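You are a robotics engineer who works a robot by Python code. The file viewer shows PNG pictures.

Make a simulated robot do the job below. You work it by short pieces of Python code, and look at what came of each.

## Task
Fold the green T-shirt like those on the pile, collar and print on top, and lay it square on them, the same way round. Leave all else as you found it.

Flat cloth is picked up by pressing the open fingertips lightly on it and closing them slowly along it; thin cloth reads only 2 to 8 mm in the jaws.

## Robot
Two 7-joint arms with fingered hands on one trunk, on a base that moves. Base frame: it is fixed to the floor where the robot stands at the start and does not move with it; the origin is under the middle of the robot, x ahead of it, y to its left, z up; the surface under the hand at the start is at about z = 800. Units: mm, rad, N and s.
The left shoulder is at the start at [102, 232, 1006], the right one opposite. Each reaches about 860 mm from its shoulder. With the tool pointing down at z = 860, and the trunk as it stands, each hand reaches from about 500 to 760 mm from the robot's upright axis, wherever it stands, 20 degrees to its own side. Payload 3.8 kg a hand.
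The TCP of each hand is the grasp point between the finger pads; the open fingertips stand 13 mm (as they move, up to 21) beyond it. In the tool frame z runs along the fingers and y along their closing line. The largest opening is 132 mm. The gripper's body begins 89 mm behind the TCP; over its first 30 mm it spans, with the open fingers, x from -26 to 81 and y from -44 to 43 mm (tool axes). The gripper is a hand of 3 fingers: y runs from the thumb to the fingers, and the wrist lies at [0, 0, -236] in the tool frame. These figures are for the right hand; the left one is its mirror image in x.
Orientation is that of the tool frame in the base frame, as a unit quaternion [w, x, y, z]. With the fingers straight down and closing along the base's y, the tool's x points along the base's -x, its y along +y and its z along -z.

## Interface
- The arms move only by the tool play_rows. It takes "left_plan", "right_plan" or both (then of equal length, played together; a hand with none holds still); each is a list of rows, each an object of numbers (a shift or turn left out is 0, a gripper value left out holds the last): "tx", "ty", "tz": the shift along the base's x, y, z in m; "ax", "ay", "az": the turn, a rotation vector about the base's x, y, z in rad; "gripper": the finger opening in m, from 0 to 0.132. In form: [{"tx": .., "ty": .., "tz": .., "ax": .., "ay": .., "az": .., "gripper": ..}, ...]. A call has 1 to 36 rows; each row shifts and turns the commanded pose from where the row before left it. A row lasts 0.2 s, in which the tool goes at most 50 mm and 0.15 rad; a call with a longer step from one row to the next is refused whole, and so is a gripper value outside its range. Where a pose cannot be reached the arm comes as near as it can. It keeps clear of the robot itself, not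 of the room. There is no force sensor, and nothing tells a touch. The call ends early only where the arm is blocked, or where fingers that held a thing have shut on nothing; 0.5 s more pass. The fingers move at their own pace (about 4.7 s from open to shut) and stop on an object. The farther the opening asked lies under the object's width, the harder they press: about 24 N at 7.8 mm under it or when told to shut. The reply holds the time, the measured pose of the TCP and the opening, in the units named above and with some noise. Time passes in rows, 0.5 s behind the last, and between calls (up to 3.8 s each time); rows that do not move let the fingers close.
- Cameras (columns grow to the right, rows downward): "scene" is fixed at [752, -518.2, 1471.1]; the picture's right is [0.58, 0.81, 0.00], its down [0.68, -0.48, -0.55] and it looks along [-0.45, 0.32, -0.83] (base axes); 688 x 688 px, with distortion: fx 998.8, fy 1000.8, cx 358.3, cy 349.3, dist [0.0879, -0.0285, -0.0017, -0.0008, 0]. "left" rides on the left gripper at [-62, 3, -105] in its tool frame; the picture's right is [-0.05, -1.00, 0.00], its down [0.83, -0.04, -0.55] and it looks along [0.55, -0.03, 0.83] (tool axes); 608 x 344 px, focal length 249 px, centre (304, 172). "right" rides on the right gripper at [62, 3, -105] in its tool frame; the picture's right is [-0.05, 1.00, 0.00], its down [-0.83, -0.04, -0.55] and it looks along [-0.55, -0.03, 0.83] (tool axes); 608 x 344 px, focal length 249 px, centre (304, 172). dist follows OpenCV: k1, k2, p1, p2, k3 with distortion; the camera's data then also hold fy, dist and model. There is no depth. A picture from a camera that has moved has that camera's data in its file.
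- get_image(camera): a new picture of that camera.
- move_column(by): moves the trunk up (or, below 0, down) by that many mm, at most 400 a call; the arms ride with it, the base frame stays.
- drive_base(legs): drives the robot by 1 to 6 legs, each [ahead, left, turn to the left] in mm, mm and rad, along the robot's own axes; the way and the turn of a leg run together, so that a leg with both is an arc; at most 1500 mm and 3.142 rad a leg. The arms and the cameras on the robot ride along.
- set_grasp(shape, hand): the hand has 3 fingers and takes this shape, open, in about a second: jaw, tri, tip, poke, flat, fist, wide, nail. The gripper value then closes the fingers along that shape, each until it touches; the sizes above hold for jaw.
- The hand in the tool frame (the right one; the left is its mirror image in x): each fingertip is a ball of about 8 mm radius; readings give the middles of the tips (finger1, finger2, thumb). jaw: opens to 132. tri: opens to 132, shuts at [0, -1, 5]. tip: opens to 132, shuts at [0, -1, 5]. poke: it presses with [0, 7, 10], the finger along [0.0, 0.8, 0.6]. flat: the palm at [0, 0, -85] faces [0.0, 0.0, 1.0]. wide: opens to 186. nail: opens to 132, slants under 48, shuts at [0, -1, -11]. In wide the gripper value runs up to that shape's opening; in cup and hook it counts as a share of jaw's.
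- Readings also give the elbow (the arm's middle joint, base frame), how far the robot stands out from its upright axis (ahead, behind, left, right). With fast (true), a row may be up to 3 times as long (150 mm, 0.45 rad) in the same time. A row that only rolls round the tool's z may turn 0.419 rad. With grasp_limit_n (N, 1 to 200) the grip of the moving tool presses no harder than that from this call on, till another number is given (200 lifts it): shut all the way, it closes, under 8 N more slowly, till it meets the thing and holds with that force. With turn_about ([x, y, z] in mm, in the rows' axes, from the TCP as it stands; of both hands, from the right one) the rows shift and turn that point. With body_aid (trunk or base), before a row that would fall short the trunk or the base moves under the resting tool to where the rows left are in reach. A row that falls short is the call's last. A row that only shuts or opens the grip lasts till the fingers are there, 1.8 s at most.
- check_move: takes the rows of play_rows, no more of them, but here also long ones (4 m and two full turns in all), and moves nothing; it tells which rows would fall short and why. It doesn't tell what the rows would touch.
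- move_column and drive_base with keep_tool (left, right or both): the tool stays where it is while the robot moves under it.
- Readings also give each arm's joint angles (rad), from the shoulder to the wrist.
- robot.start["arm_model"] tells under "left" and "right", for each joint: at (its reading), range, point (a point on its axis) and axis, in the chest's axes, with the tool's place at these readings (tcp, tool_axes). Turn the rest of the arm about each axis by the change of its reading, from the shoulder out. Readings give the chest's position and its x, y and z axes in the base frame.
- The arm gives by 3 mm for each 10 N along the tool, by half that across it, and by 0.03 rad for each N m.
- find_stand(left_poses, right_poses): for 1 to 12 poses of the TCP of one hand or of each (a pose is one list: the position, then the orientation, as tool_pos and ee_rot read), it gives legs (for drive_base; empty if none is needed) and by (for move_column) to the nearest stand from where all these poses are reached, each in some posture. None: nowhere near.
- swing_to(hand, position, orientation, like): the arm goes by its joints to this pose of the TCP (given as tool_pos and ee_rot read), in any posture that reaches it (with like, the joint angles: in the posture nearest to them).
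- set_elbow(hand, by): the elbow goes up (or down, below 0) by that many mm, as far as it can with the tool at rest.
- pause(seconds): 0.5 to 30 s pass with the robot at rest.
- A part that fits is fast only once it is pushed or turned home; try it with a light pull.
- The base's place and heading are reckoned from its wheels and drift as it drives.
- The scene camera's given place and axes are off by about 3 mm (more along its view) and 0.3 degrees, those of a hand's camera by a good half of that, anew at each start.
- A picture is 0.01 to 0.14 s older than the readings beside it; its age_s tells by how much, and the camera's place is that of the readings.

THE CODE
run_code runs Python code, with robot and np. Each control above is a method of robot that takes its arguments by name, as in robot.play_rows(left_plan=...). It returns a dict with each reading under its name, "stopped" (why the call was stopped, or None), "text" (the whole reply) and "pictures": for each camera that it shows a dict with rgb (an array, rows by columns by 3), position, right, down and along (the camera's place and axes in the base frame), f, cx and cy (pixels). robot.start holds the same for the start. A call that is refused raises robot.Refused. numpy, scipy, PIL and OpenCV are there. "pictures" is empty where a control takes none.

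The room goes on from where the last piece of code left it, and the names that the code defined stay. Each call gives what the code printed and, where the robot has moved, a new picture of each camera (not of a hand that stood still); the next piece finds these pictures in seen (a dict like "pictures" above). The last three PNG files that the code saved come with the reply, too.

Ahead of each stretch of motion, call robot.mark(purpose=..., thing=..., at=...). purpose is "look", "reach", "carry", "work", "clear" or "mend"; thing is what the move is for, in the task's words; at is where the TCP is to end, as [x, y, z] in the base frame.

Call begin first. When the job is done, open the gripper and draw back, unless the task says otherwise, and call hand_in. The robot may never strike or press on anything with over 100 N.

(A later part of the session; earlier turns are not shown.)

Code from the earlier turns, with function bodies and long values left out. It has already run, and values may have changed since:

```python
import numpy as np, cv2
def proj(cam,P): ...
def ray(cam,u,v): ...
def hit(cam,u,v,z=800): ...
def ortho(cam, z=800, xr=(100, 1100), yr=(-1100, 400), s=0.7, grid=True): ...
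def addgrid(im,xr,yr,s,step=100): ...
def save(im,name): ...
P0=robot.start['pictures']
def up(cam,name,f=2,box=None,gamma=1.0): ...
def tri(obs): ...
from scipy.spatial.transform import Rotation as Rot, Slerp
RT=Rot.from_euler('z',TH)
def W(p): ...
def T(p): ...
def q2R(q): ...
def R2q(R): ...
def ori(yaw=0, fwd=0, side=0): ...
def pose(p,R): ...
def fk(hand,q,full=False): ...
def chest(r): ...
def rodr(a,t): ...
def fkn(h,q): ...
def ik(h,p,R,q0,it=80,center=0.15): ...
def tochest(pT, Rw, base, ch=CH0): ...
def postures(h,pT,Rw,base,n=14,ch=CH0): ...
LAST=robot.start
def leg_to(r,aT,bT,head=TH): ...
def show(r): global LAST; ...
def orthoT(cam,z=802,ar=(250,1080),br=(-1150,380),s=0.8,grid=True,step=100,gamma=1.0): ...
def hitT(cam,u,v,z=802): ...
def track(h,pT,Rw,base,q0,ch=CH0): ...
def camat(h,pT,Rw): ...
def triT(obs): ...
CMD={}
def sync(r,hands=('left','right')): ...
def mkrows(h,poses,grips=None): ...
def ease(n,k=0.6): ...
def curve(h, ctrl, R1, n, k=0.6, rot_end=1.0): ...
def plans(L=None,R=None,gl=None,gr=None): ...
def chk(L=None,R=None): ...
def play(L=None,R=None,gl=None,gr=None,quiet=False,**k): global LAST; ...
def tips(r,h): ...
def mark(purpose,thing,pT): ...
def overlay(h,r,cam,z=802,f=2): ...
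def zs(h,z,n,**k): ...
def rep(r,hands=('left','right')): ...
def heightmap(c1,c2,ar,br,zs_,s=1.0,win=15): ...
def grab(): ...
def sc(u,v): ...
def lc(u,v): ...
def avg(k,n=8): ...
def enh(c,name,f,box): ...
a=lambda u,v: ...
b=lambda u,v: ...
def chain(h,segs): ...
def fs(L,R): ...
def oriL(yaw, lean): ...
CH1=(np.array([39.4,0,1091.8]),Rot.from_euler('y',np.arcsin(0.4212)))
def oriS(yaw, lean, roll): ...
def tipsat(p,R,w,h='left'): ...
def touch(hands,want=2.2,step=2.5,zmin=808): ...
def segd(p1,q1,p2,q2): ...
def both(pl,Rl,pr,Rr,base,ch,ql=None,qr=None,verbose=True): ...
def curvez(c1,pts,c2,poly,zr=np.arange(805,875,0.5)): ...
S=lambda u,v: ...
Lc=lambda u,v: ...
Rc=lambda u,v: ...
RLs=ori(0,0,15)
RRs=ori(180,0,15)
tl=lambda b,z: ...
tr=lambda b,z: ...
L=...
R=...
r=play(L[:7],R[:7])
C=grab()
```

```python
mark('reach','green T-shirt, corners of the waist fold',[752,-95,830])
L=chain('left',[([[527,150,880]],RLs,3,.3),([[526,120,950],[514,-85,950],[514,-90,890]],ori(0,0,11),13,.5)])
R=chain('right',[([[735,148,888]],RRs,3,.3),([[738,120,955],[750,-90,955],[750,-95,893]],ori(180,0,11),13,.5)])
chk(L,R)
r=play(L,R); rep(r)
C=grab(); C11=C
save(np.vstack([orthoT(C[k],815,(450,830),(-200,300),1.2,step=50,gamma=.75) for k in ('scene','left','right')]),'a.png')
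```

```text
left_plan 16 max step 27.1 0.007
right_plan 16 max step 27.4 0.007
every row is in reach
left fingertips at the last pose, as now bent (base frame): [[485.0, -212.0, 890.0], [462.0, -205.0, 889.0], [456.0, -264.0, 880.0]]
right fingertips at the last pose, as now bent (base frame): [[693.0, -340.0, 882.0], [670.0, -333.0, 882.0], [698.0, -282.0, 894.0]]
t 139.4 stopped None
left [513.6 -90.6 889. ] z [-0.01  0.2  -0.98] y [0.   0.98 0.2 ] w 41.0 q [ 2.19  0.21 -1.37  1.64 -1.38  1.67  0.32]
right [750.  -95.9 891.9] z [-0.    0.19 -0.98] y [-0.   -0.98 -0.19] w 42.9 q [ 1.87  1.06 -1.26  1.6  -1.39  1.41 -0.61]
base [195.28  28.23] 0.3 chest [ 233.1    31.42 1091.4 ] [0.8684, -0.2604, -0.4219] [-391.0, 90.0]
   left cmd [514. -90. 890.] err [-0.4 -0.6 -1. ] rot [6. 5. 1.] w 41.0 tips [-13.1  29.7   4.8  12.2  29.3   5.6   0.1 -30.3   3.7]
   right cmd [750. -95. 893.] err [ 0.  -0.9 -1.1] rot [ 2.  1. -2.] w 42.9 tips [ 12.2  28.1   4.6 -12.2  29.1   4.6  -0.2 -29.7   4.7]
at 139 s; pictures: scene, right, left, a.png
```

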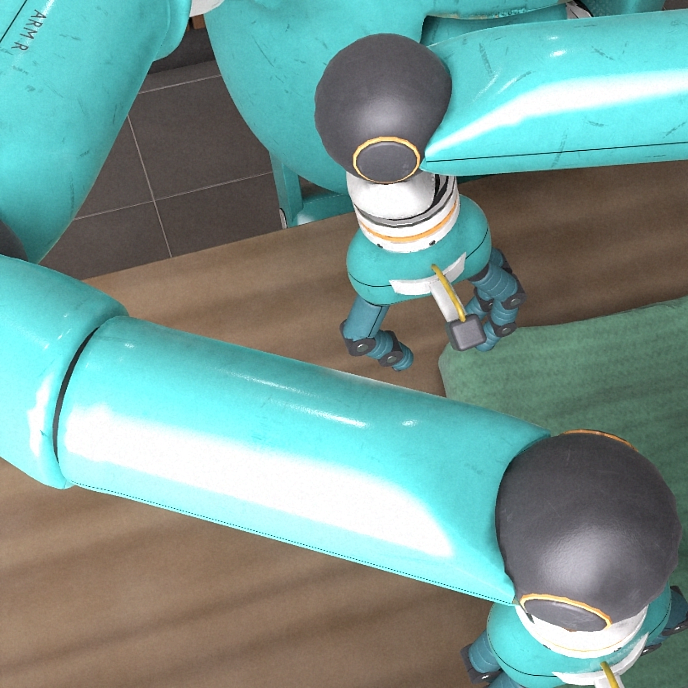

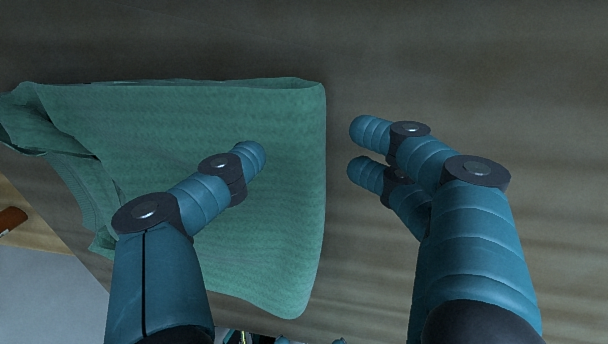

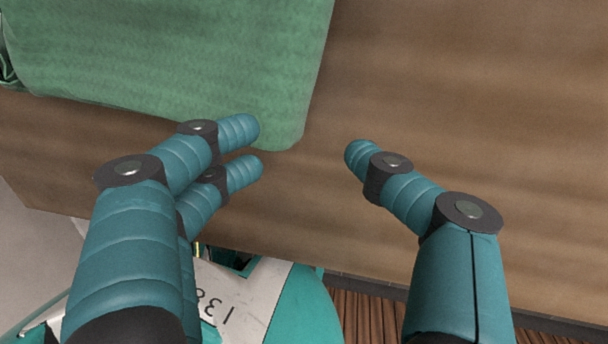

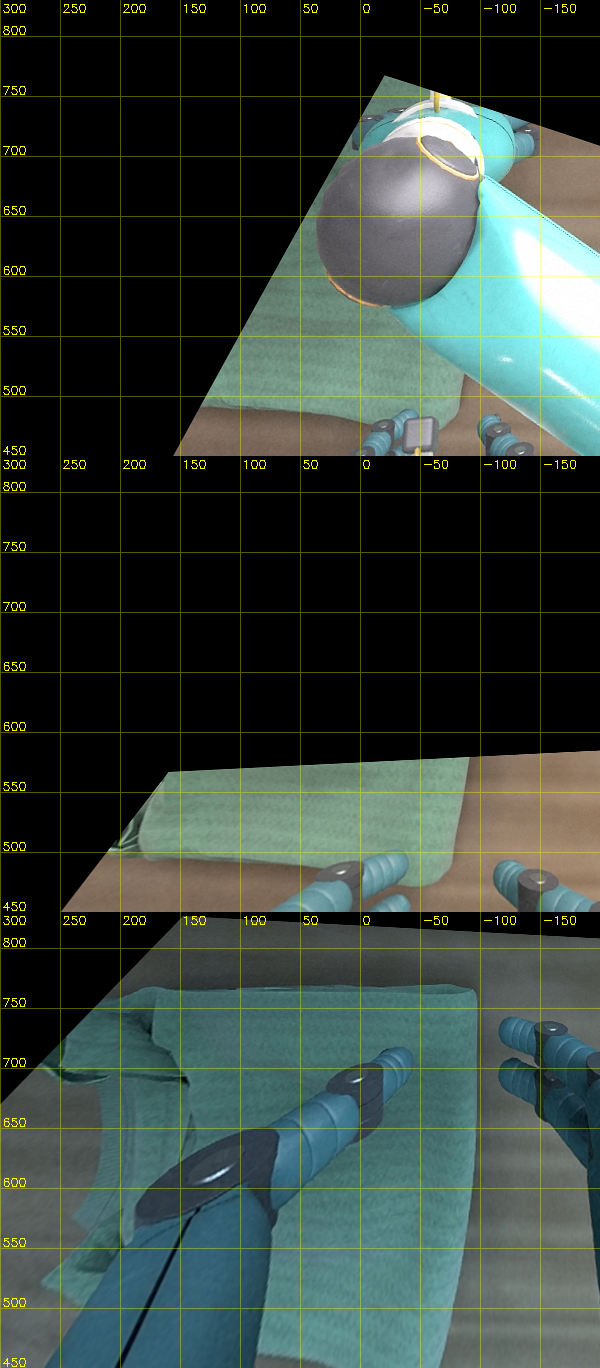

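```python
print(triT([(C11['right'],290,318),(C11['left'],280,150)]))
L=curve('left',[[518,-74,870],[518,-74,821]],ori(-3,0,11),7); R=curve('right',[[746,-88,870],[746,-88,825]],ori(178,0,11),7)
r=play(L,R,42,42); rep(r)
r=touch(('left','right'),want=1.8,step=2.0,zmin=815)
```

```text
(array([491.5, -61.4, 846.6]), [5.0, 5.0])
t 141.3 stopped None
left [517.1 -75.3 821.8] z [ 0.    0.19 -0.98] y [0.05 0.98 0.19] w 41.3 q [ 2.08  0.21 -1.47  1.69 -1.5   1.57  0.28]
right [746.1 -88.9 825. ] z [ 0.01  0.19 -0.98] y [-0.04 -0.98 -0.19] w 42.9 q [ 1.76  1.02 -1.31  1.61 -1.48  1.3  -0.55]
base [195.28  28.23] 0.3 chest [ 232.88   31.46 1091.5 ] [0.8686, -0.2604, -0.4216] [-391.0, 90.0]
   left cmd [518. -74. 821.] err [-0.9 -1.3  0.8] rot [-2. -3.  4.] w 41.3 tips [-13.1  29.7   4.8  12.2  29.3   5.6  -0.3 -29.3   3.8]
   right cmd [746. -88. 825.] err [ 0.1 -0.9  0. ] rot [ 1. -5. -4.] w 42.9 tips [ 12.2  28.1   4.6 -12.2  29.1   4.6  -0.2 -29.7   4.7]
   left cmd [518. -74. 819.] err [-0.7 -1.5  2.1] rot [-6. -4.  4.] w 42.9 tips [-13.1  29.7   4.8  11.7  28.7   5.1  -0.3 -29.3   3.8]
   right cmd [746. -88. 823.] err [ 0.3 -0.9  1.2] rot [ 1. -7. -4.] w 42.5 tips [ 12.   27.3   4.2 -12.2  29.1   4.6  -0.2 -29.7   4.7]
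at 142 s; pictures: scene, right, left
```

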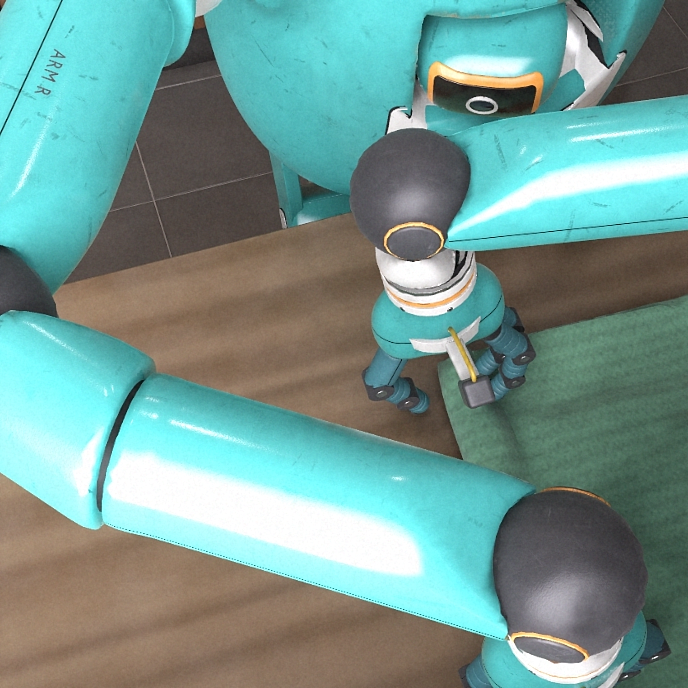

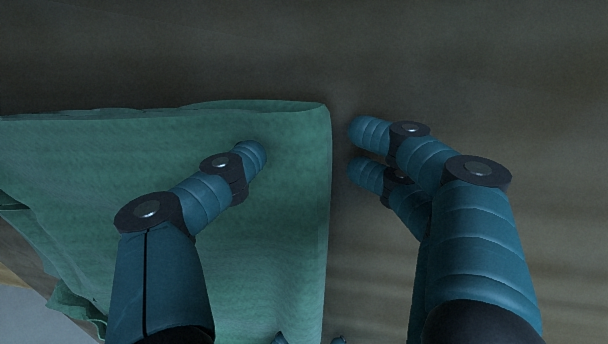

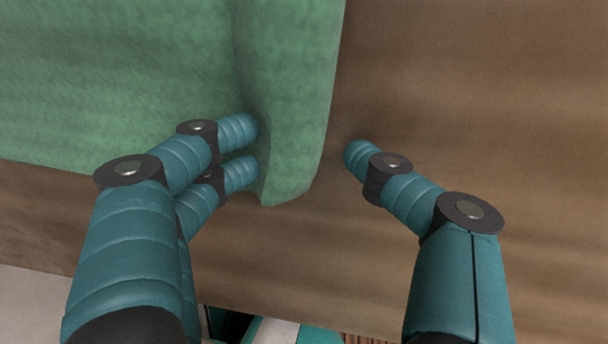

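```python
n=12
w=np.r_[np.linspace(38,0,n),[0]*4]; g=list(w); sh=(42-np.maximum(w,8))/2
pl=CMD['left'][0].copy(); pr=CMD['right'][0].copy()
L=[(pl+[0,sh[i],sh[i]*0.10],CMD['left'][1]) for i in range(len(w))]
R=[(pr+[0,sh[i],-sh[i]*0.03],CMD['right'][1]) for i in range(len(w))]
r=play(L,R,g,g,grasp_limit_n=15); rep(r)
C=grab(); up(C['left'],'l.png',4,(150,40,480,240),gamma=.8); up(C['right'],'r.png',4,(150,40,480,240),gamma=.6)
```

```text
t 145.8 stopped None
left [517.1 -58.7 822.1] z [ 0.    0.19 -0.98] y [0.05 0.98 0.19] w 10.5 q [ 2.07  0.26 -1.48  1.76 -1.5   1.57  0.3 ]
right [746.  -72.5 823.3] z [ 0.    0.19 -0.98] y [-0.04 -0.98 -0.19] w 13.7 q [ 1.77  0.98 -1.31  1.6  -1.5   1.3  -0.53]
base [195.28  28.23] 0.3 chest [ 232.62   31.28 1091.5 ] [0.8686, -0.2604, -0.4215] [-391.0, 90.0]
   left cmd [518.  -57.  820.7] err [-0.9 -1.7  1.4] rot [-2. -3.  1.] w 10.5 tips [-11.7  11.6   4.6  11.4  10.8   3.9   0.   -8.    2. ]
   right cmd [746.  -71.  822.5] err [-0.  -1.5  0.8] rot [ 3. -5. -2.] w 13.7 tips [ 12.4  11.5   4.1 -12.1  11.8   3.9  -0.1  -9.7   2.1]
at 146 s; pictures: scene, right, left, l.png, r.png
```

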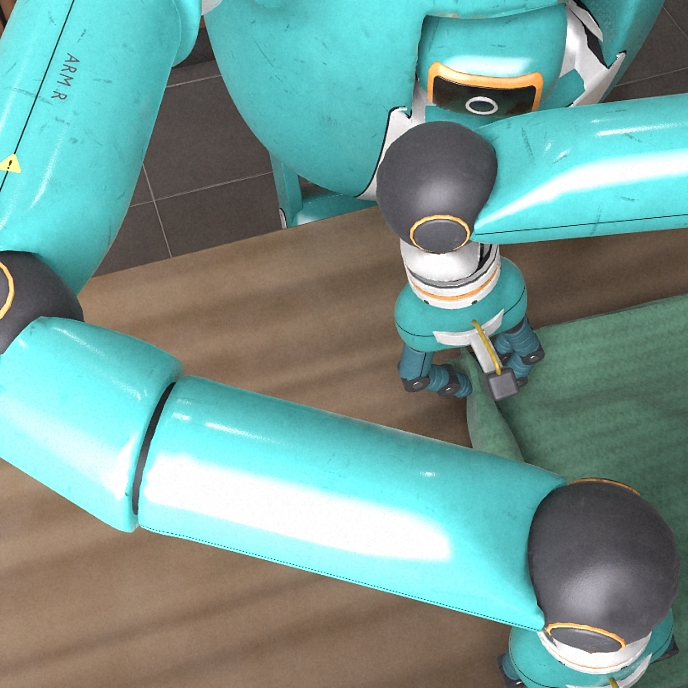

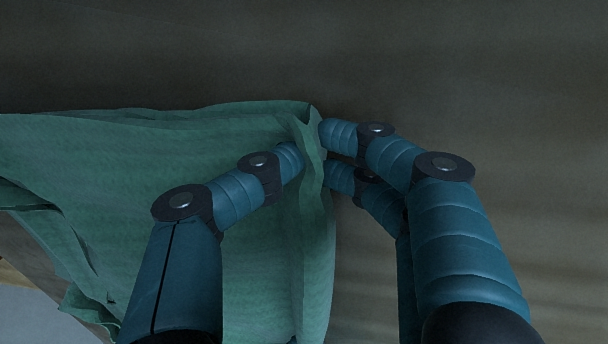

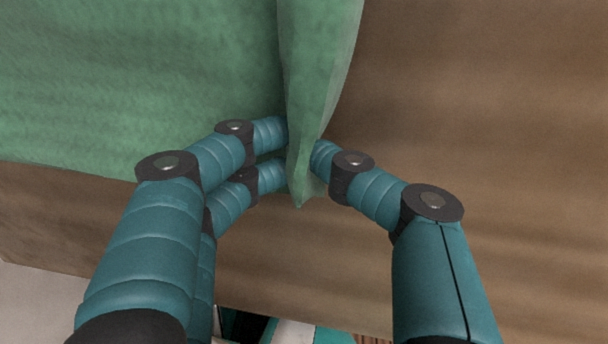

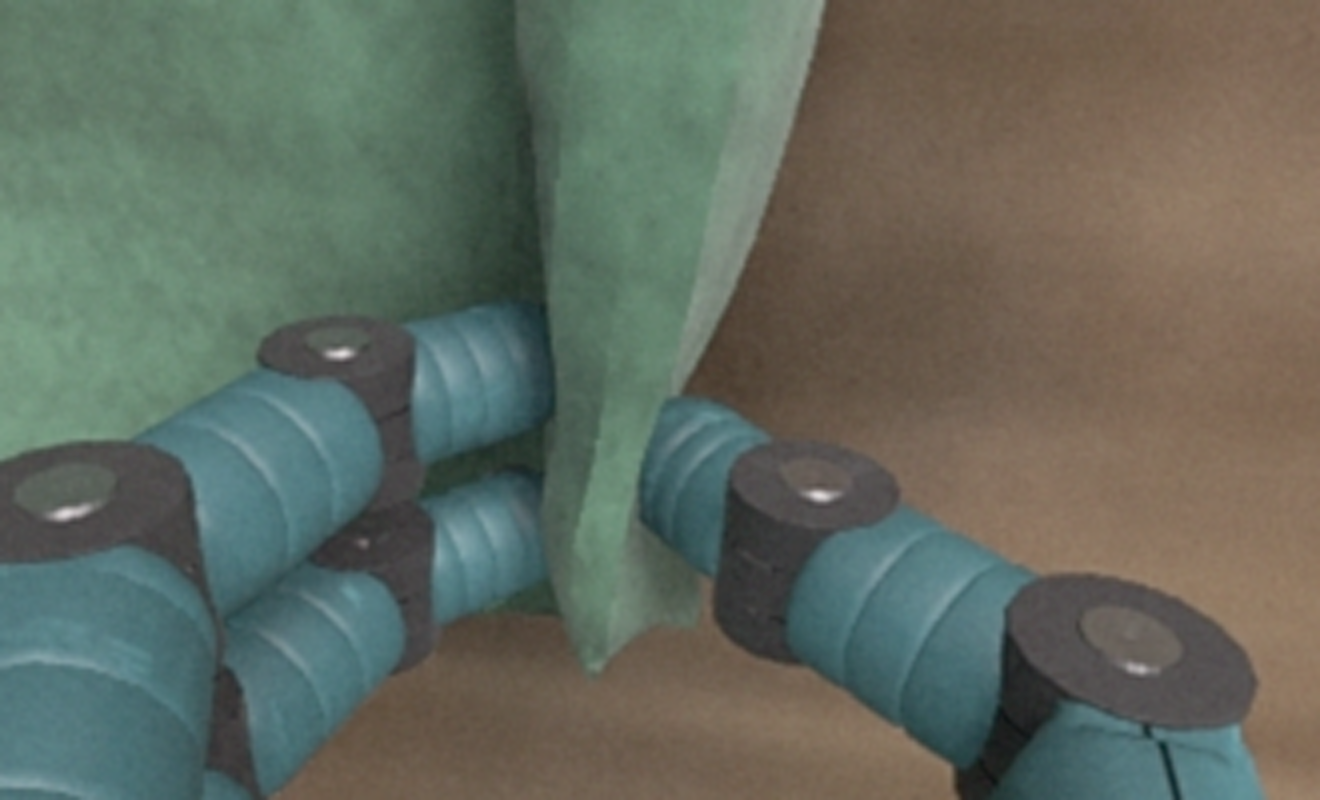

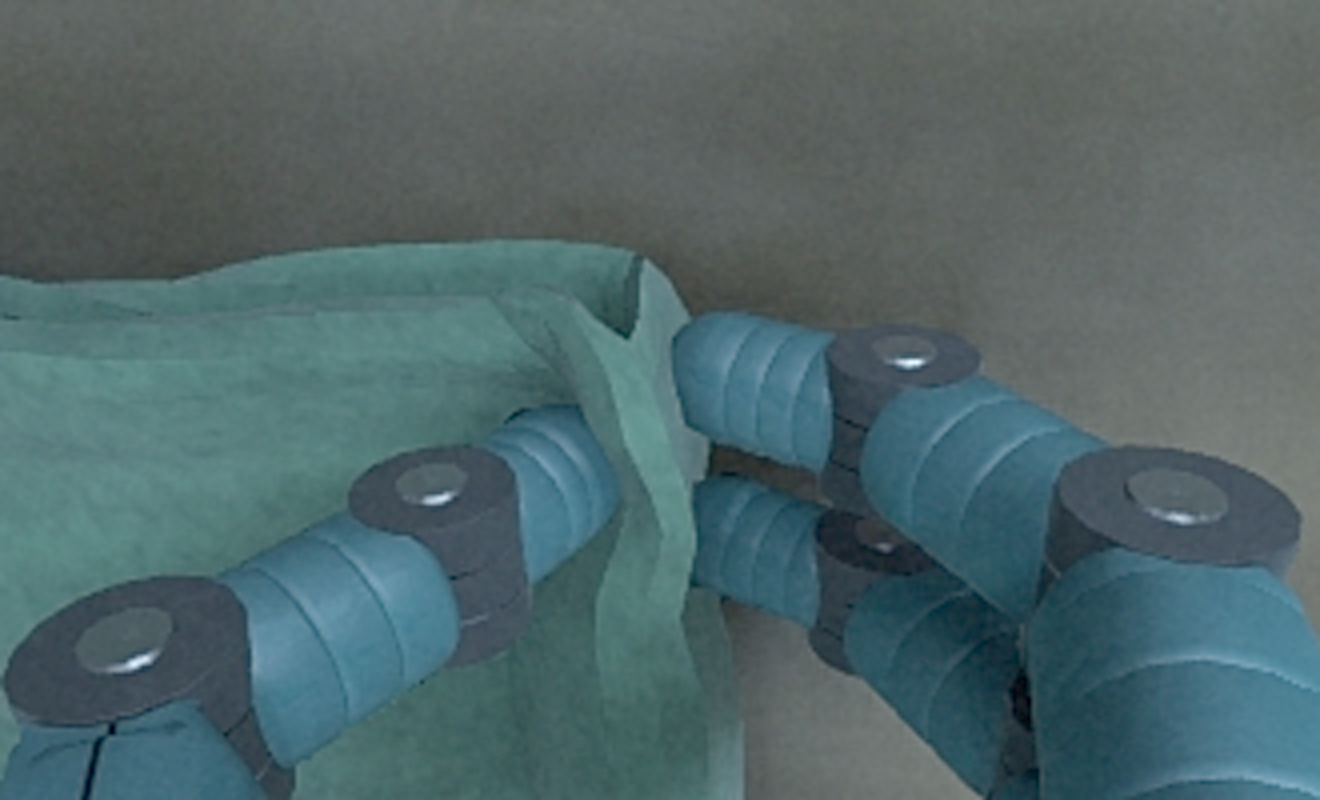

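```python
CH2=(np.array([22,0,1181.]),Rot.from_euler('y',np.radians(17)))
for name,pl,Rl,pr,Rr,base,ch in [
 ('hang',[535,-70,1135],ori(0,5,-25),[765,-70,1135],ori(180,18,-10),(195,28),CH1),
 ('hang2',[535,-70,1225],ori(0,5,-25),[765,-70,1225],ori(180,18,-10),(195,28),CH2),
 ('start',[628,-965,1225],ori(0,10,-40),[860,-965,1225],ori(180,20,-20),(215,-600),CH2),
 ('mid',[628,-800,1040],ori(0,5,-40),[860,-800,1040],ori(180,15,-25),(215,-600),CH2),
 ('end',[628,-625,875],ori(0,5,-40),[860,-625,875],ori(180,15,-30),(215,-600),CH2),
 ]:
    print(name); both(pl,Rl,pr,Rr,base,ch)
mark('carry','folded green T-shirt, onto the pile',[860,-625,875])
L=curve('left',[[518,-52,880],[520,-45,950]],ori(0,0,-3),10); R=curve('right',[[747,-62,880],[751,-45,950]],ori(180,3,0),10)
r=play(L,R); rep(r)
```

```text
hang
   left [ 2.39  0.77 -1.    1.91 -1.17  1.42  0.26] err 0.0 0.0 margin 0.58 elbow [ 562.  311. 1258.]
   right [ 2.59  0.88 -1.6   1.41 -1.32  1.69 -0.57] err 0.0 0.0 margin 0.31 elbow [ 530. -276. 1300.]
   arm-arm 127
hang2
   left [ 2.29  0.77 -1.07  1.87 -1.13  1.36  0.18] err 0.0 0.0 margin 0.65 elbow [ 535.  318. 1362.]
   right [ 2.48  0.82 -1.67  1.32 -1.27  1.62 -0.64] err 0.0 0.0 margin 0.38 elbow [ 509. -263. 1401.]
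   arm-arm 127
start
   left [ 2.35  0.05 -1.08  0.95 -1.44  1.13 -0.02] err 0.0 0.0 margin 0.45 elbow [ 532. -534. 1319.]
   right [ 2.33  1.14 -1.71  1.15 -1.56  1.6  -1.21] err 0.0 0.0 margin 0.41 elbow [ 510. -997. 1360.]
   arm-arm 99
mid
   left [ 1.86  0.53 -1.24  1.8  -1.7   0.92  0.18] err 0.0 0.0 margin 0.71 elbow [ 605. -350. 1209.]
   right [ 2.14  0.77 -1.79  1.26 -1.6   1.5  -0.73] err 0.0 0.0 margin 0.51 elbow [ 581. -902. 1300.]
   arm-arm 136
end
   left [ 1.33  0.93 -1.27  2.06 -1.9   0.75 -0.11] err 0.0 0.0 margin 0.45 elbow [ 538. -186. 1099.]
   right [ 1.83 -0.06 -1.7   0.3  -1.81  1.48 -0.83] err 0.0 0.0 margin 0.27 elbow [ 561. -680. 1136.]
   arm-arm 134
t 148.2 stopped None
left [519.8 -45.  949.8] z [-0.   -0.05 -1.  ] y [ 0.    1.   -0.05] w 8.6 q [ 2.17  0.53 -1.22  1.97 -1.36  1.55  0.34]
right [751.  -45.7 948.9] z [ 0.05  0.   -1.  ] y [-0. -1. -0.] w 10.9 q [ 2.07  0.87 -1.31  1.52 -1.44  1.61 -0.45]
base [195.28  28.23] 0.3 chest [ 233.16   31.55 1091.4 ] [0.8684, -0.2604, -0.422] [-391.0, 90.0]
   left cmd [520. -45. 950.] err [-0.2 -0.  -0.2] rot [ 3.  5. -3.] w 8.6 tips [-11.7  11.6   4.6  11.9  10.7   4.4   0.  -10.4   3.3]
   right cmd [751. -45. 950.] err [-0.  -0.7 -1.1] rot [ 2.  0. -5.] w 10.9 tips [ 12.4  11.5   4.1 -12.1  11.8   3.9  -0.1  -7.7   2.4]
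at 148 s; pictures: scene, right, left
```

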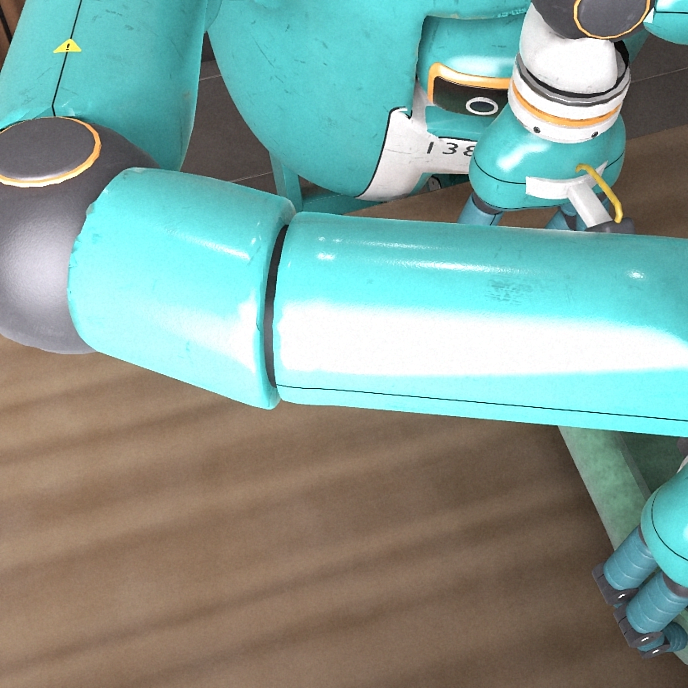

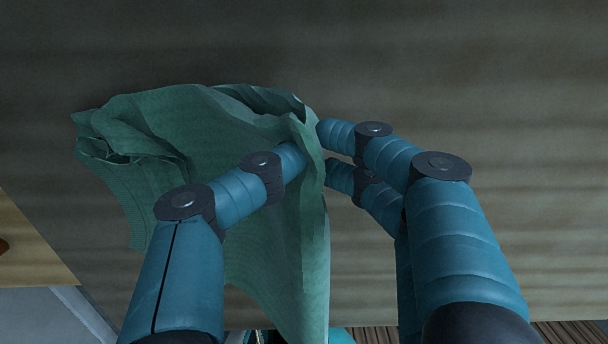

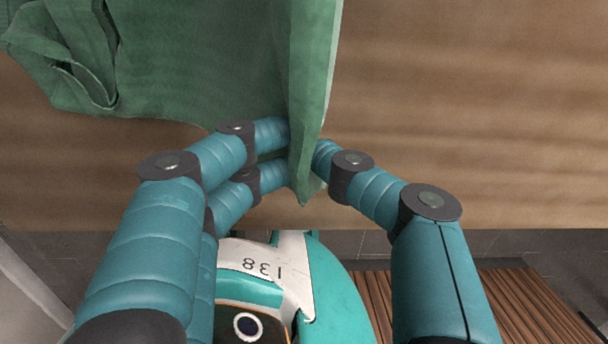

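```python
L=curve('left',[[524,-35,1040],[535,-50,1137]],ori(0,4,-18),14); R=curve('right',[[755,-35,1040],[767,-50,1135]],ori(180,16,-8),14)
chk(L,R)
r=play(L,R,quiet=True)
r=robot.move_column(by=89); show(r); sync(r); print(r['chest axes'],r['stands out'])
```

```text
left_plan 14 max step 17.9 0.026
right_plan 14 max step 17.8 0.025
every row is in reach
left fingertips at the last pose, as now bent (base frame): [[511.0, -198.0, 1129.0], [488.0, -193.0, 1128.0], [494.0, -214.0, 1137.0]]
right fingertips at the last pose, as now bent (base frame): [[728.0, -287.0, 1135.0], [705.0, -282.0, 1128.0], [722.0, -265.0, 1131.0]]
t 153.6 stopped None
left [ 538.1  -50.7 1222.8] z [ 0.06 -0.31 -0.95] y [-0.    0.95 -0.31] w 8.2 q [ 1.99  0.61 -0.91  1.69 -1.23  1.63  0.08]
right [ 770.   -51.1 1218.3] z [ 0.27 -0.14 -0.95] y [ 0.   -0.99  0.14] w 10.9 q [ 2.09  0.63 -1.3   1.04 -1.53  1.8  -0.74]
base [195.28  28.23] 0.3 chest [ 181.78   31.   1182.5 ] [0.9497, -0.2847, -0.1305] [-480.0, 1.0]
[[0.9497, -0.2847, -0.1305], [0.2872, 0.9579, 0.0], [0.125, -0.0375, 0.9914]] [630.0, 280.0, 320.0, 330.0]
at 154 s; pictures: scene, right, left
```

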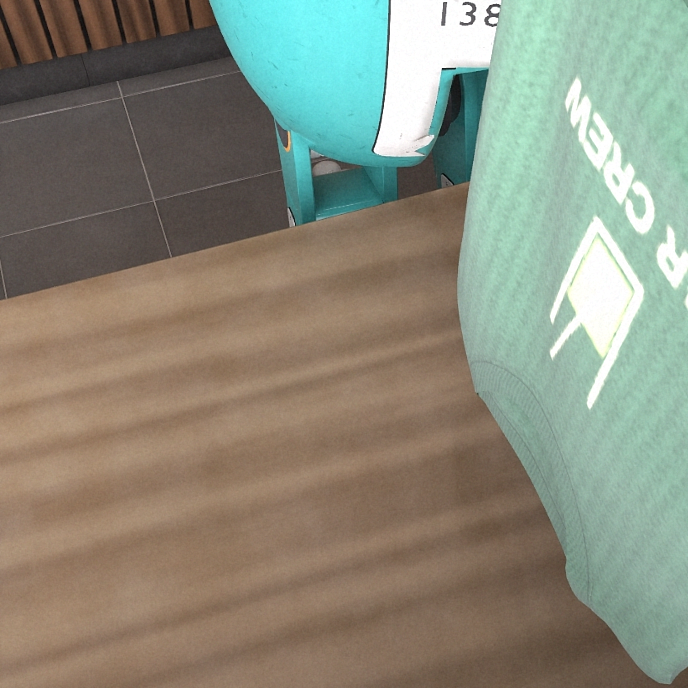

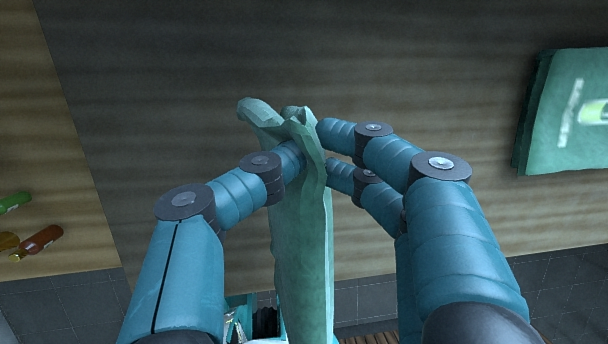

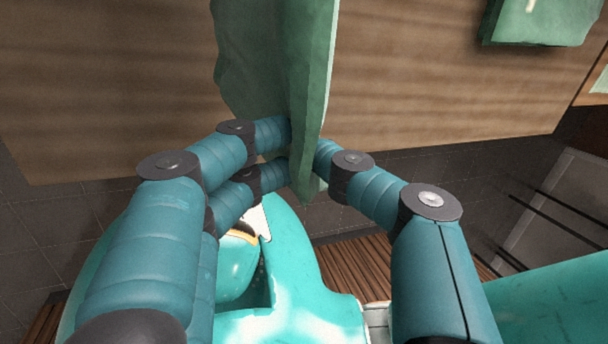

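```python
C12=dict(seen)
def hitb(cam,u,v,b):
    d=T(ray(cam,u,v)); o=T(cam['position']); return (o+d*(b-o[1])/d[1]).round(0)
for b in (-45,-55,-65):
    print(b,'near tip',hitb(C12['scene'],477,395,b),'far tip',hitb(C12['scene'],572,585,b),'far shoulder',hitb(C12['scene'],668,683,b),'glass base',hitb(C12['scene'],620,250,b),'W',hitb(C12['scene'],575,90,b))
CH2=(np.array([-13.5,0,1182.5]),Rot.from_euler('y',np.arcsin(0.1305)))
ql,qr=LAST['left_joint angles'],LAST['right_joint angles']
for base in ((215,-620),(230,-680)):
  for name,pl,Rl,pr,Rr in [
   ('start',[628,-965,1225],ori(0,15,-40),[860,-965,1225],ori(180,28,-15)),
   ('mid',[628,-800,1040],ori(0,10,-40),[860,-800,1040],ori(180,22,-20)),
   ('end',[628,-625,875],ori(0,5,-40),[860,-625,875],ori(180,25,-25)),
   ]:
    print(base,name); both(pl,Rl,pr,Rr,base,CH2,ql,qr)
print(fs([pose([628,-965,1225],ori(0,15,-40))],[pose([860,-965,1225],ori(180,25,-15))]))
print(fs([pose([628,-625,875],ori(0,5,-40))],[pose([860,-625,875],ori(180,10,-30))]))
```

```text
-45 near tip [495. -45. 757.] far tip [671. -45. 769.] far shoulder [768. -45. 854.] glass base [ 604.  -45. 1072.] W [ 531.  -45. 1116.]
-55 near tip [511. -55. 788.] far tip [680. -55. 800.] far shoulder [772. -55. 881.] glass base [ 615.  -55. 1089.] W [ 546.  -55. 1132.]
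-65 near tip [527. -65. 819.] far tip [688. -65. 830.] far shoulder [777. -65. 908.] glass base [ 627.  -65. 1107.] W [ 561.  -65. 1147.]
(215, -620) start
   left [ 2.2   0.08 -1.15  0.99 -1.45  1.07  0.  ] err 0.0 0.0 margin 0.48 elbow [ 503. -535. 1330.]
   right [ 2.08  1.09 -1.61  1.13 -1.58  1.44 -1.18] err 0.0 0.0 margin 0.57 elbow [  480. -1018.  1353.]
   arm-arm 104
(215, -620) mid
   left [ 1.65  0.52 -1.22  1.79 -1.79  0.93  0.17] err 0.0 0.0 margin 0.72 elbow [ 566. -352. 1205.]
   right [ 1.92  0.7  -1.7   1.2  -1.69  1.38 -0.73] err 0.0 0.0 margin 0.63 elbow [ 549. -920. 1289.]
   arm-arm 129
(215, -620) end
   left [ 1.1   0.87 -1.17  1.94 -1.77  0.81 -0.35] err 0.0 0.0 margin 0.58 elbow [ 490. -200. 1087.]
   right [ 1.66 -0.1  -1.69  0.32 -1.89  1.29 -0.78] err 0.0 0.0 margin 0.28 elbow [ 523. -704. 1138.]
   arm-arm 109
(230, -680) start
   left [ 2.11  0.28 -1.11  1.35 -1.54  1.1   0.16] err 0.0 0.0 margin 0.69 elbow [ 546. -528. 1329.]
   right [ 2.14  1.05 -1.64  1.24 -1.56  1.46 -1.02] err 0.0 0.0 margin 0.55 elbow [  497. -1061.  1367.]
   arm-arm 113
(230, -680) mid
   left [ 1.57  0.69 -1.17  1.99 -1.8   0.97  0.17] err 0.0 0.0 margin 0.53 elbow [ 570. -353. 1195.]
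   right [ 1.96  0.58 -1.73  1.18 -1.64  1.4  -0.64] err 0.0 0.0 margin 0.6 elbow [ 568. -939. 1295.]
   arm-arm 129
(230, -680) end
   left [ 0.99  1.04 -1.09  2.03 -1.68  0.81 -0.48] err 0.0 0.0 margin 0.48 elbow [ 466. -213. 1093.]
   right [ 1.7  -0.13 -1.7   0.44 -1.89  1.35 -0.64] err 21.7 0.014 margin 0.27 elbow [ 534. -753. 1146.]
   arm-arm 102
legs: [[0.0, -825.0, 0.0]] by: 0.0
legs: [[0.0, -450.0, 0.0], [0.0, 0.0, 0.262]] by: -100.0
at 155 s; pictures: scene
```

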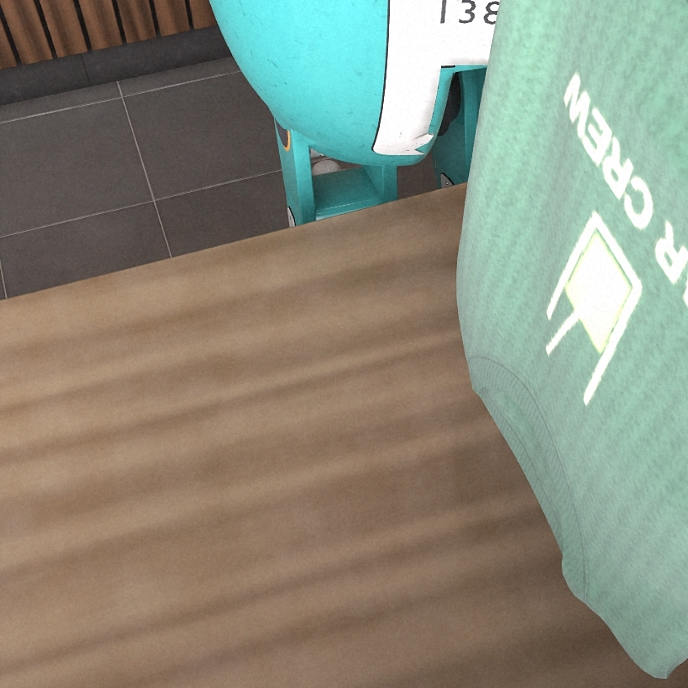

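```python
base=(200,-655)
for name,pl,Rl,pr,Rr,ch in [
   ('start',[630,-975,1216],ori(0,12,-32),[862,-975,1222],ori(180,26,-12),CH2),
   ('mid',[630,-755,1040],ori(0,10,-38),[862,-755,1042],ori(180,22,-18),CH2),
   ('mid2',[630,-755,950],ori(0,10,-38),[862,-755,952],ori(180,22,-18),CH1),
   ('end',[630,-632,875],ori(0,5,-40),[862,-632,875],ori(180,20,-28),CH1),
   ('back',[630,-600,900],ori(0,5,-40),[850,-600,900],ori(180,22,-20),CH1),
   ]:
    print(name); both(pl,Rl,pr,Rr,base,ch,ql,qr)
print('scene cam',T(P0['scene']['position']))
for h in ('left','right'):
    p=T(LAST[h+'_tool_pos']); Rt=RT.inv()*q2R(LAST[h+'_ee_rot']); print(h,'wrist',p+Rt.apply([0,0,-236]),'cam',T(seen[h]['position']),'elbow',T(LAST[h+'_elbow']))
save(np.vstack([orthoT(C12[k],846,(520,950),(-1150,-500),1.2,step=50,gamma=.75) for k in ('left','right')]),'a.png')
```

```text
start
   left [ 2.23  0.05 -1.18  0.81 -1.3   1.22 -0.2 ] err 0.0 0.0 margin 0.45 elbow [ 478. -583. 1334.]
   right [ 2.08  0.98 -1.61  0.96 -1.51  1.45 -1.22] err 0.0 0.0 margin 0.56 elbow [  485. -1022.  1351.]
   arm-arm 96
mid
   left [ 1.56  0.72 -1.15  1.9  -1.7   0.99  0.02] err 0.0 0.0 margin 0.61 elbow [ 537. -318. 1196.]
   right [ 1.93  0.46 -1.68  0.91 -1.63  1.4  -0.77] err 0.0 0.0 margin 0.61 elbow [ 544. -878. 1275.]
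   arm-arm 130
mid2
   left [ 1.82  0.81 -1.09  2.1  -1.8   1.08  0.22] err 0.0 0.0 margin 0.41 elbow [ 592. -316. 1090.]
   right [ 2.27  0.69 -1.69  1.29 -1.67  1.46 -0.55] err 0.0 0.0 margin 0.55 elbow [ 593. -922. 1200.]
   arm-arm 130
end
   left [ 1.35  1.1  -0.87  2.2  -1.67  1.02 -0.22] err 0.0 0.0 margin 0.32 elbow [ 512. -200. 1018.]
   right [ 2.16  0.06 -1.74  0.53 -1.71  1.55 -0.72] err 0.0 0.0 margin 0.46 elbow [ 572. -738. 1110.]
   arm-arm 121
back
   left [ 1.32  1.2  -0.76  2.22 -1.54  1.05 -0.3 ] err 0.0 0.0 margin 0.29 elbow [ 493. -177. 1033.]
   right [ 2.23  0.16 -1.7   0.75 -1.65  1.49 -0.57] err 0.0 0.0 margin 0.52 elbow [ 580. -760. 1144.]
   arm-arm 111
scene cam [ 870.65 -275.69 1471.1 ]
left wrist [ 522.98   21.97 1446.83] cam [ 589.41  -13.88 1328.5 ] elbow [ 518.04  296.52 1327.9 ]
right wrist [ 706.76  -19.18 1443.42] cam [ 796.94  -37.33 1339.  ] elbow [ 512.68 -227.03 1347.9 ]
at 155 s; pictures: a.png
```

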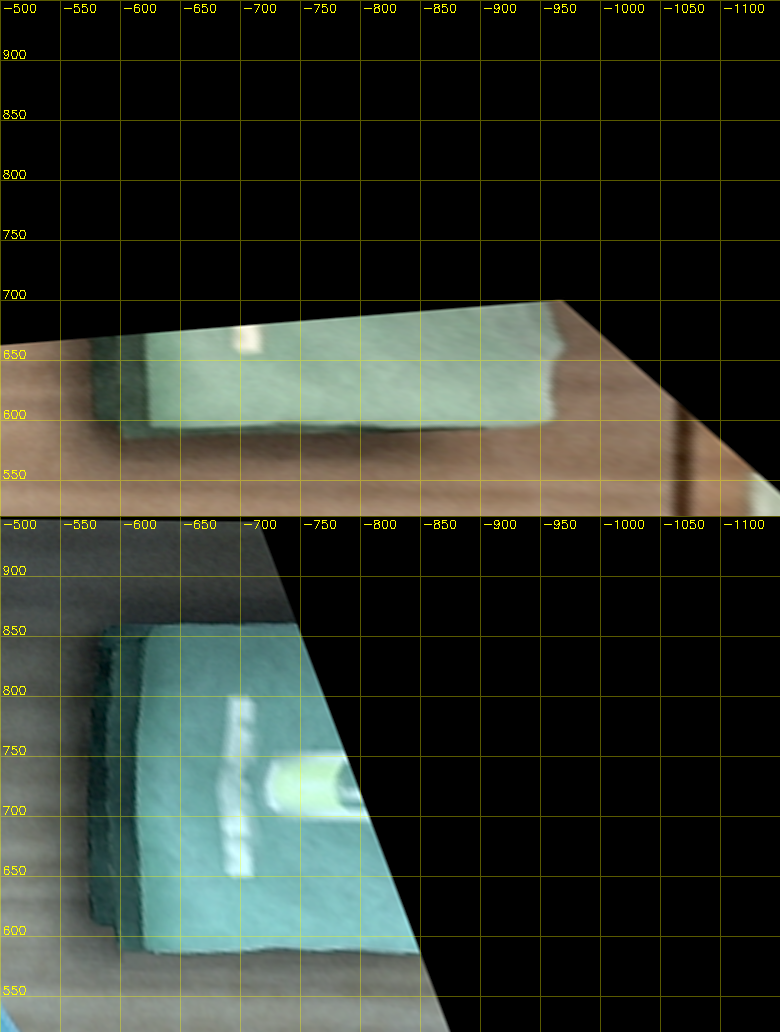

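```python
r=robot.drive_base(legs=[leg_to(LAST,200,-655)]); show(r); sync(r)
C=grab(); C13=C
save(np.vstack([orthoT(C[k],846,(520,950),(-1100,-520),1.5,step=50,gamma=.75) for k in ('left','right')]),'a.png')
```

```text
t 161.5 stopped None
left [ 538.5 -721.7 1225.9] z [ 0.07 -0.31 -0.95] y [-0.    0.95 -0.31] w 8.2 q [ 2.    0.61 -0.91  1.69 -1.23  1.63  0.09]
right [ 770.5 -721.7 1222.5] z [ 0.28 -0.14 -0.95] y [-0.   -0.99  0.14] w 10.9 q [ 2.09  0.63 -1.3   1.04 -1.53  1.8  -0.74]
base [ 202.39 -641.14] 0.4 chest [ 183.58 -639.47 1182.6 ] [0.9498, -0.2857, -0.1273] [-480.0, 1.0]
at 162 s; pictures: scene, right, left, a.png
```

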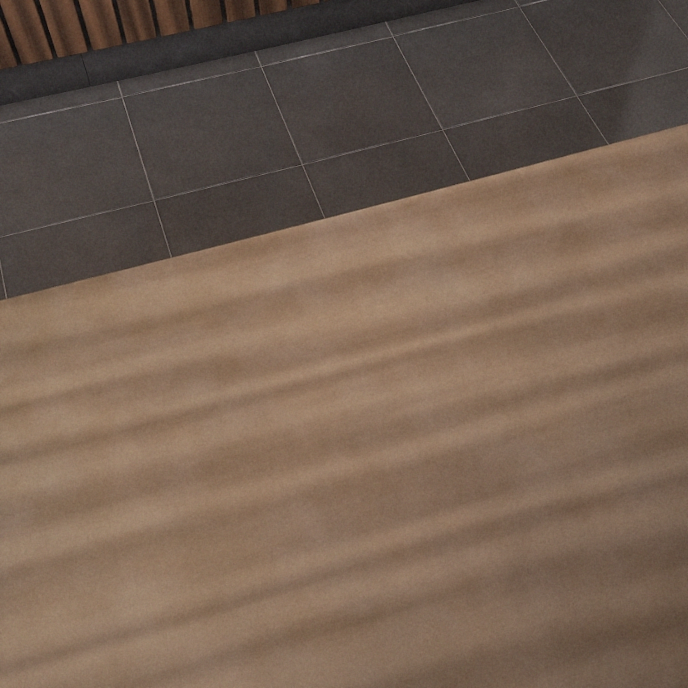

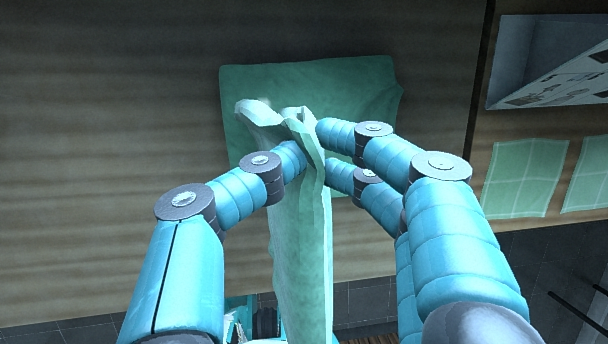

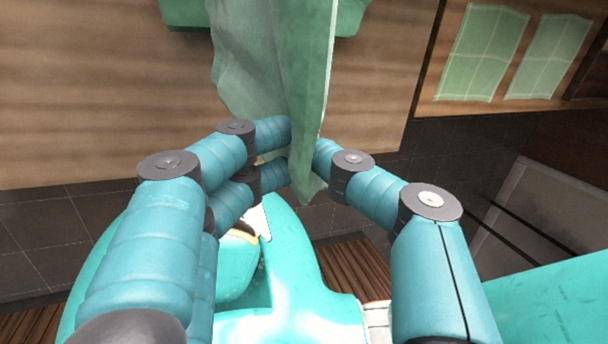

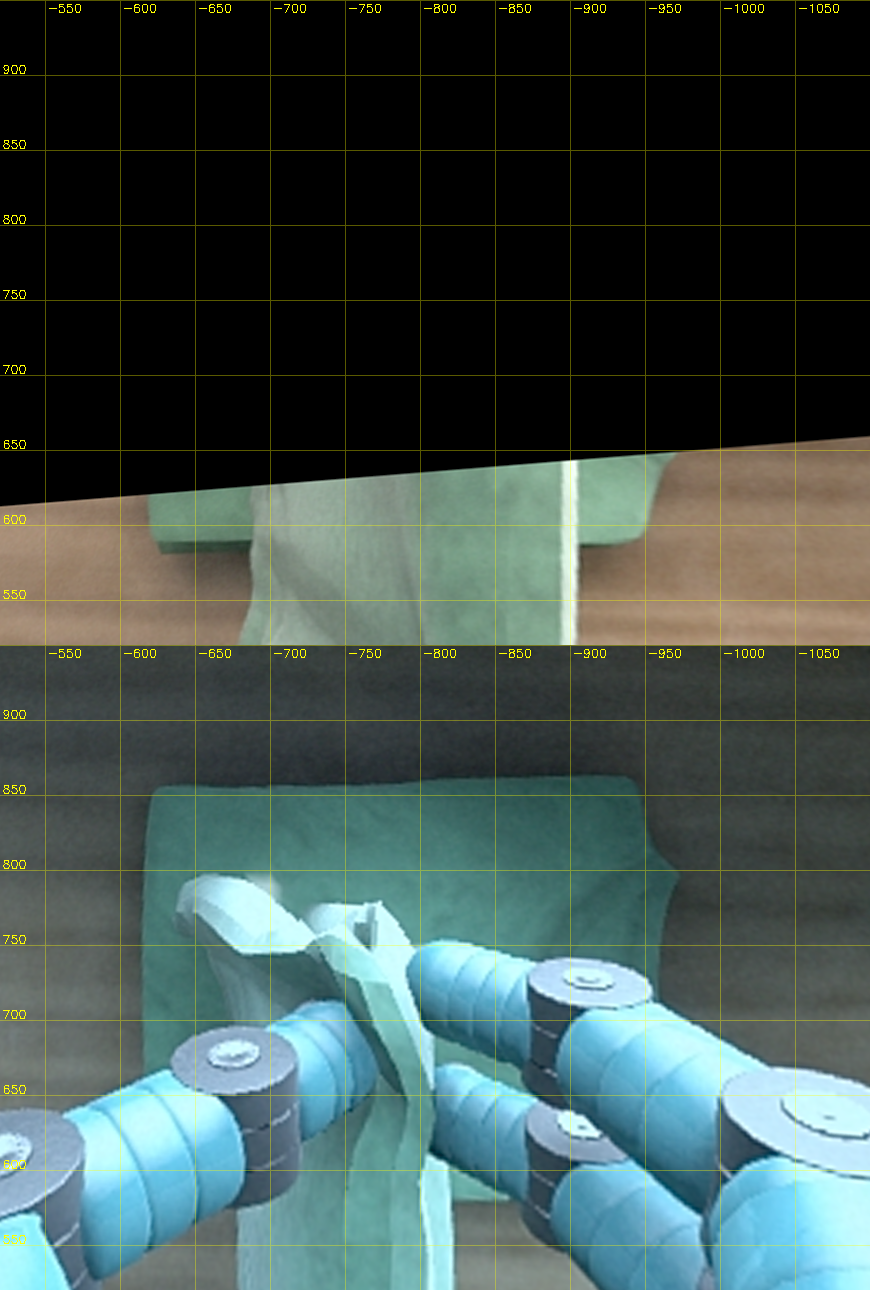

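```python
print('table edge',hitT(C['right'],100,320,802),hitT(C['left'],100,183,802),hitT(C['left'],400,150,802))
PILE2=C13
L=chain('left',[([[580,-800,1228],[607,-900,1228],[607,-972,1221]],ori(0,10,-30),17,.7)])
R=chain('right',[([[812,-800,1229],[839,-900,1232],[839,-972,1226]],ori(180,22,-14),17,.7)])
chk(L,R)
r=play(L,R); rep(r)
C=grab()
save(np.vstack([orthoT(C[k],865,(520,950),(-1100,-520),1.5,step=50,gamma=.75) for k in ('left','right')]),'a.png')
```

```text
table edge [ 292.7 -245.2  802. ] [ 304.3 -442.9  802. ] [  311.9 -1164.8   802. ]
left_plan 17 max step 21.5 0.019
right_plan 17 max step 21.5 0.012
every row is in reach
left fingertips at the last pose, as now bent (base frame): [[311.0, -1102.0, 1212.0], [287.0, -1099.0, 1210.0], [293.0, -1117.0, 1223.0]]
right fingertips at the last pose, as now bent (base frame): [[527.0, -1189.0, 1230.0], [505.0, -1186.0, 1221.0], [521.0, -1169.0, 1222.0]]
t 167.2 stopped None
left [ 606.9 -972.4 1220.1] z [ 0.17 -0.49 -0.85] y [ 0.    0.87 -0.5 ] w 8.2 q [ 2.24 -0.07 -1.    0.67 -1.43  1.35 -0.24]
right [ 838.9 -972.4 1225.3] z [ 0.37 -0.22 -0.9 ] y [ 0.   -0.97  0.24] w 10.9 q [ 1.98  0.99 -1.36  0.97 -1.68  1.64 -1.24]
base [ 202.36 -641.36] 0.4 chest [ 183.44 -640.35 1182.6 ] [0.9498, -0.2857, -0.1274] [-480.0, 1.0]
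   left cmd [ 607. -972. 1221.] err [-0.1 -0.4 -0.9] rot [ 3.  2. -3.] w 8.2 tips [-11.7  11.6   4.6  12.3  10.2   4.1   0.  -10.4   3.3]
   right cmd [ 839. -972. 1226.] err [-0.1 -0.4 -0.7] rot [4. 3. 3.] w 10.9 tips [ 12.1  11.2   4.6 -12.1  11.8   3.9  -0.1  -7.7   2.4]
at 168 s; pictures: scene, right, left, a.png
```

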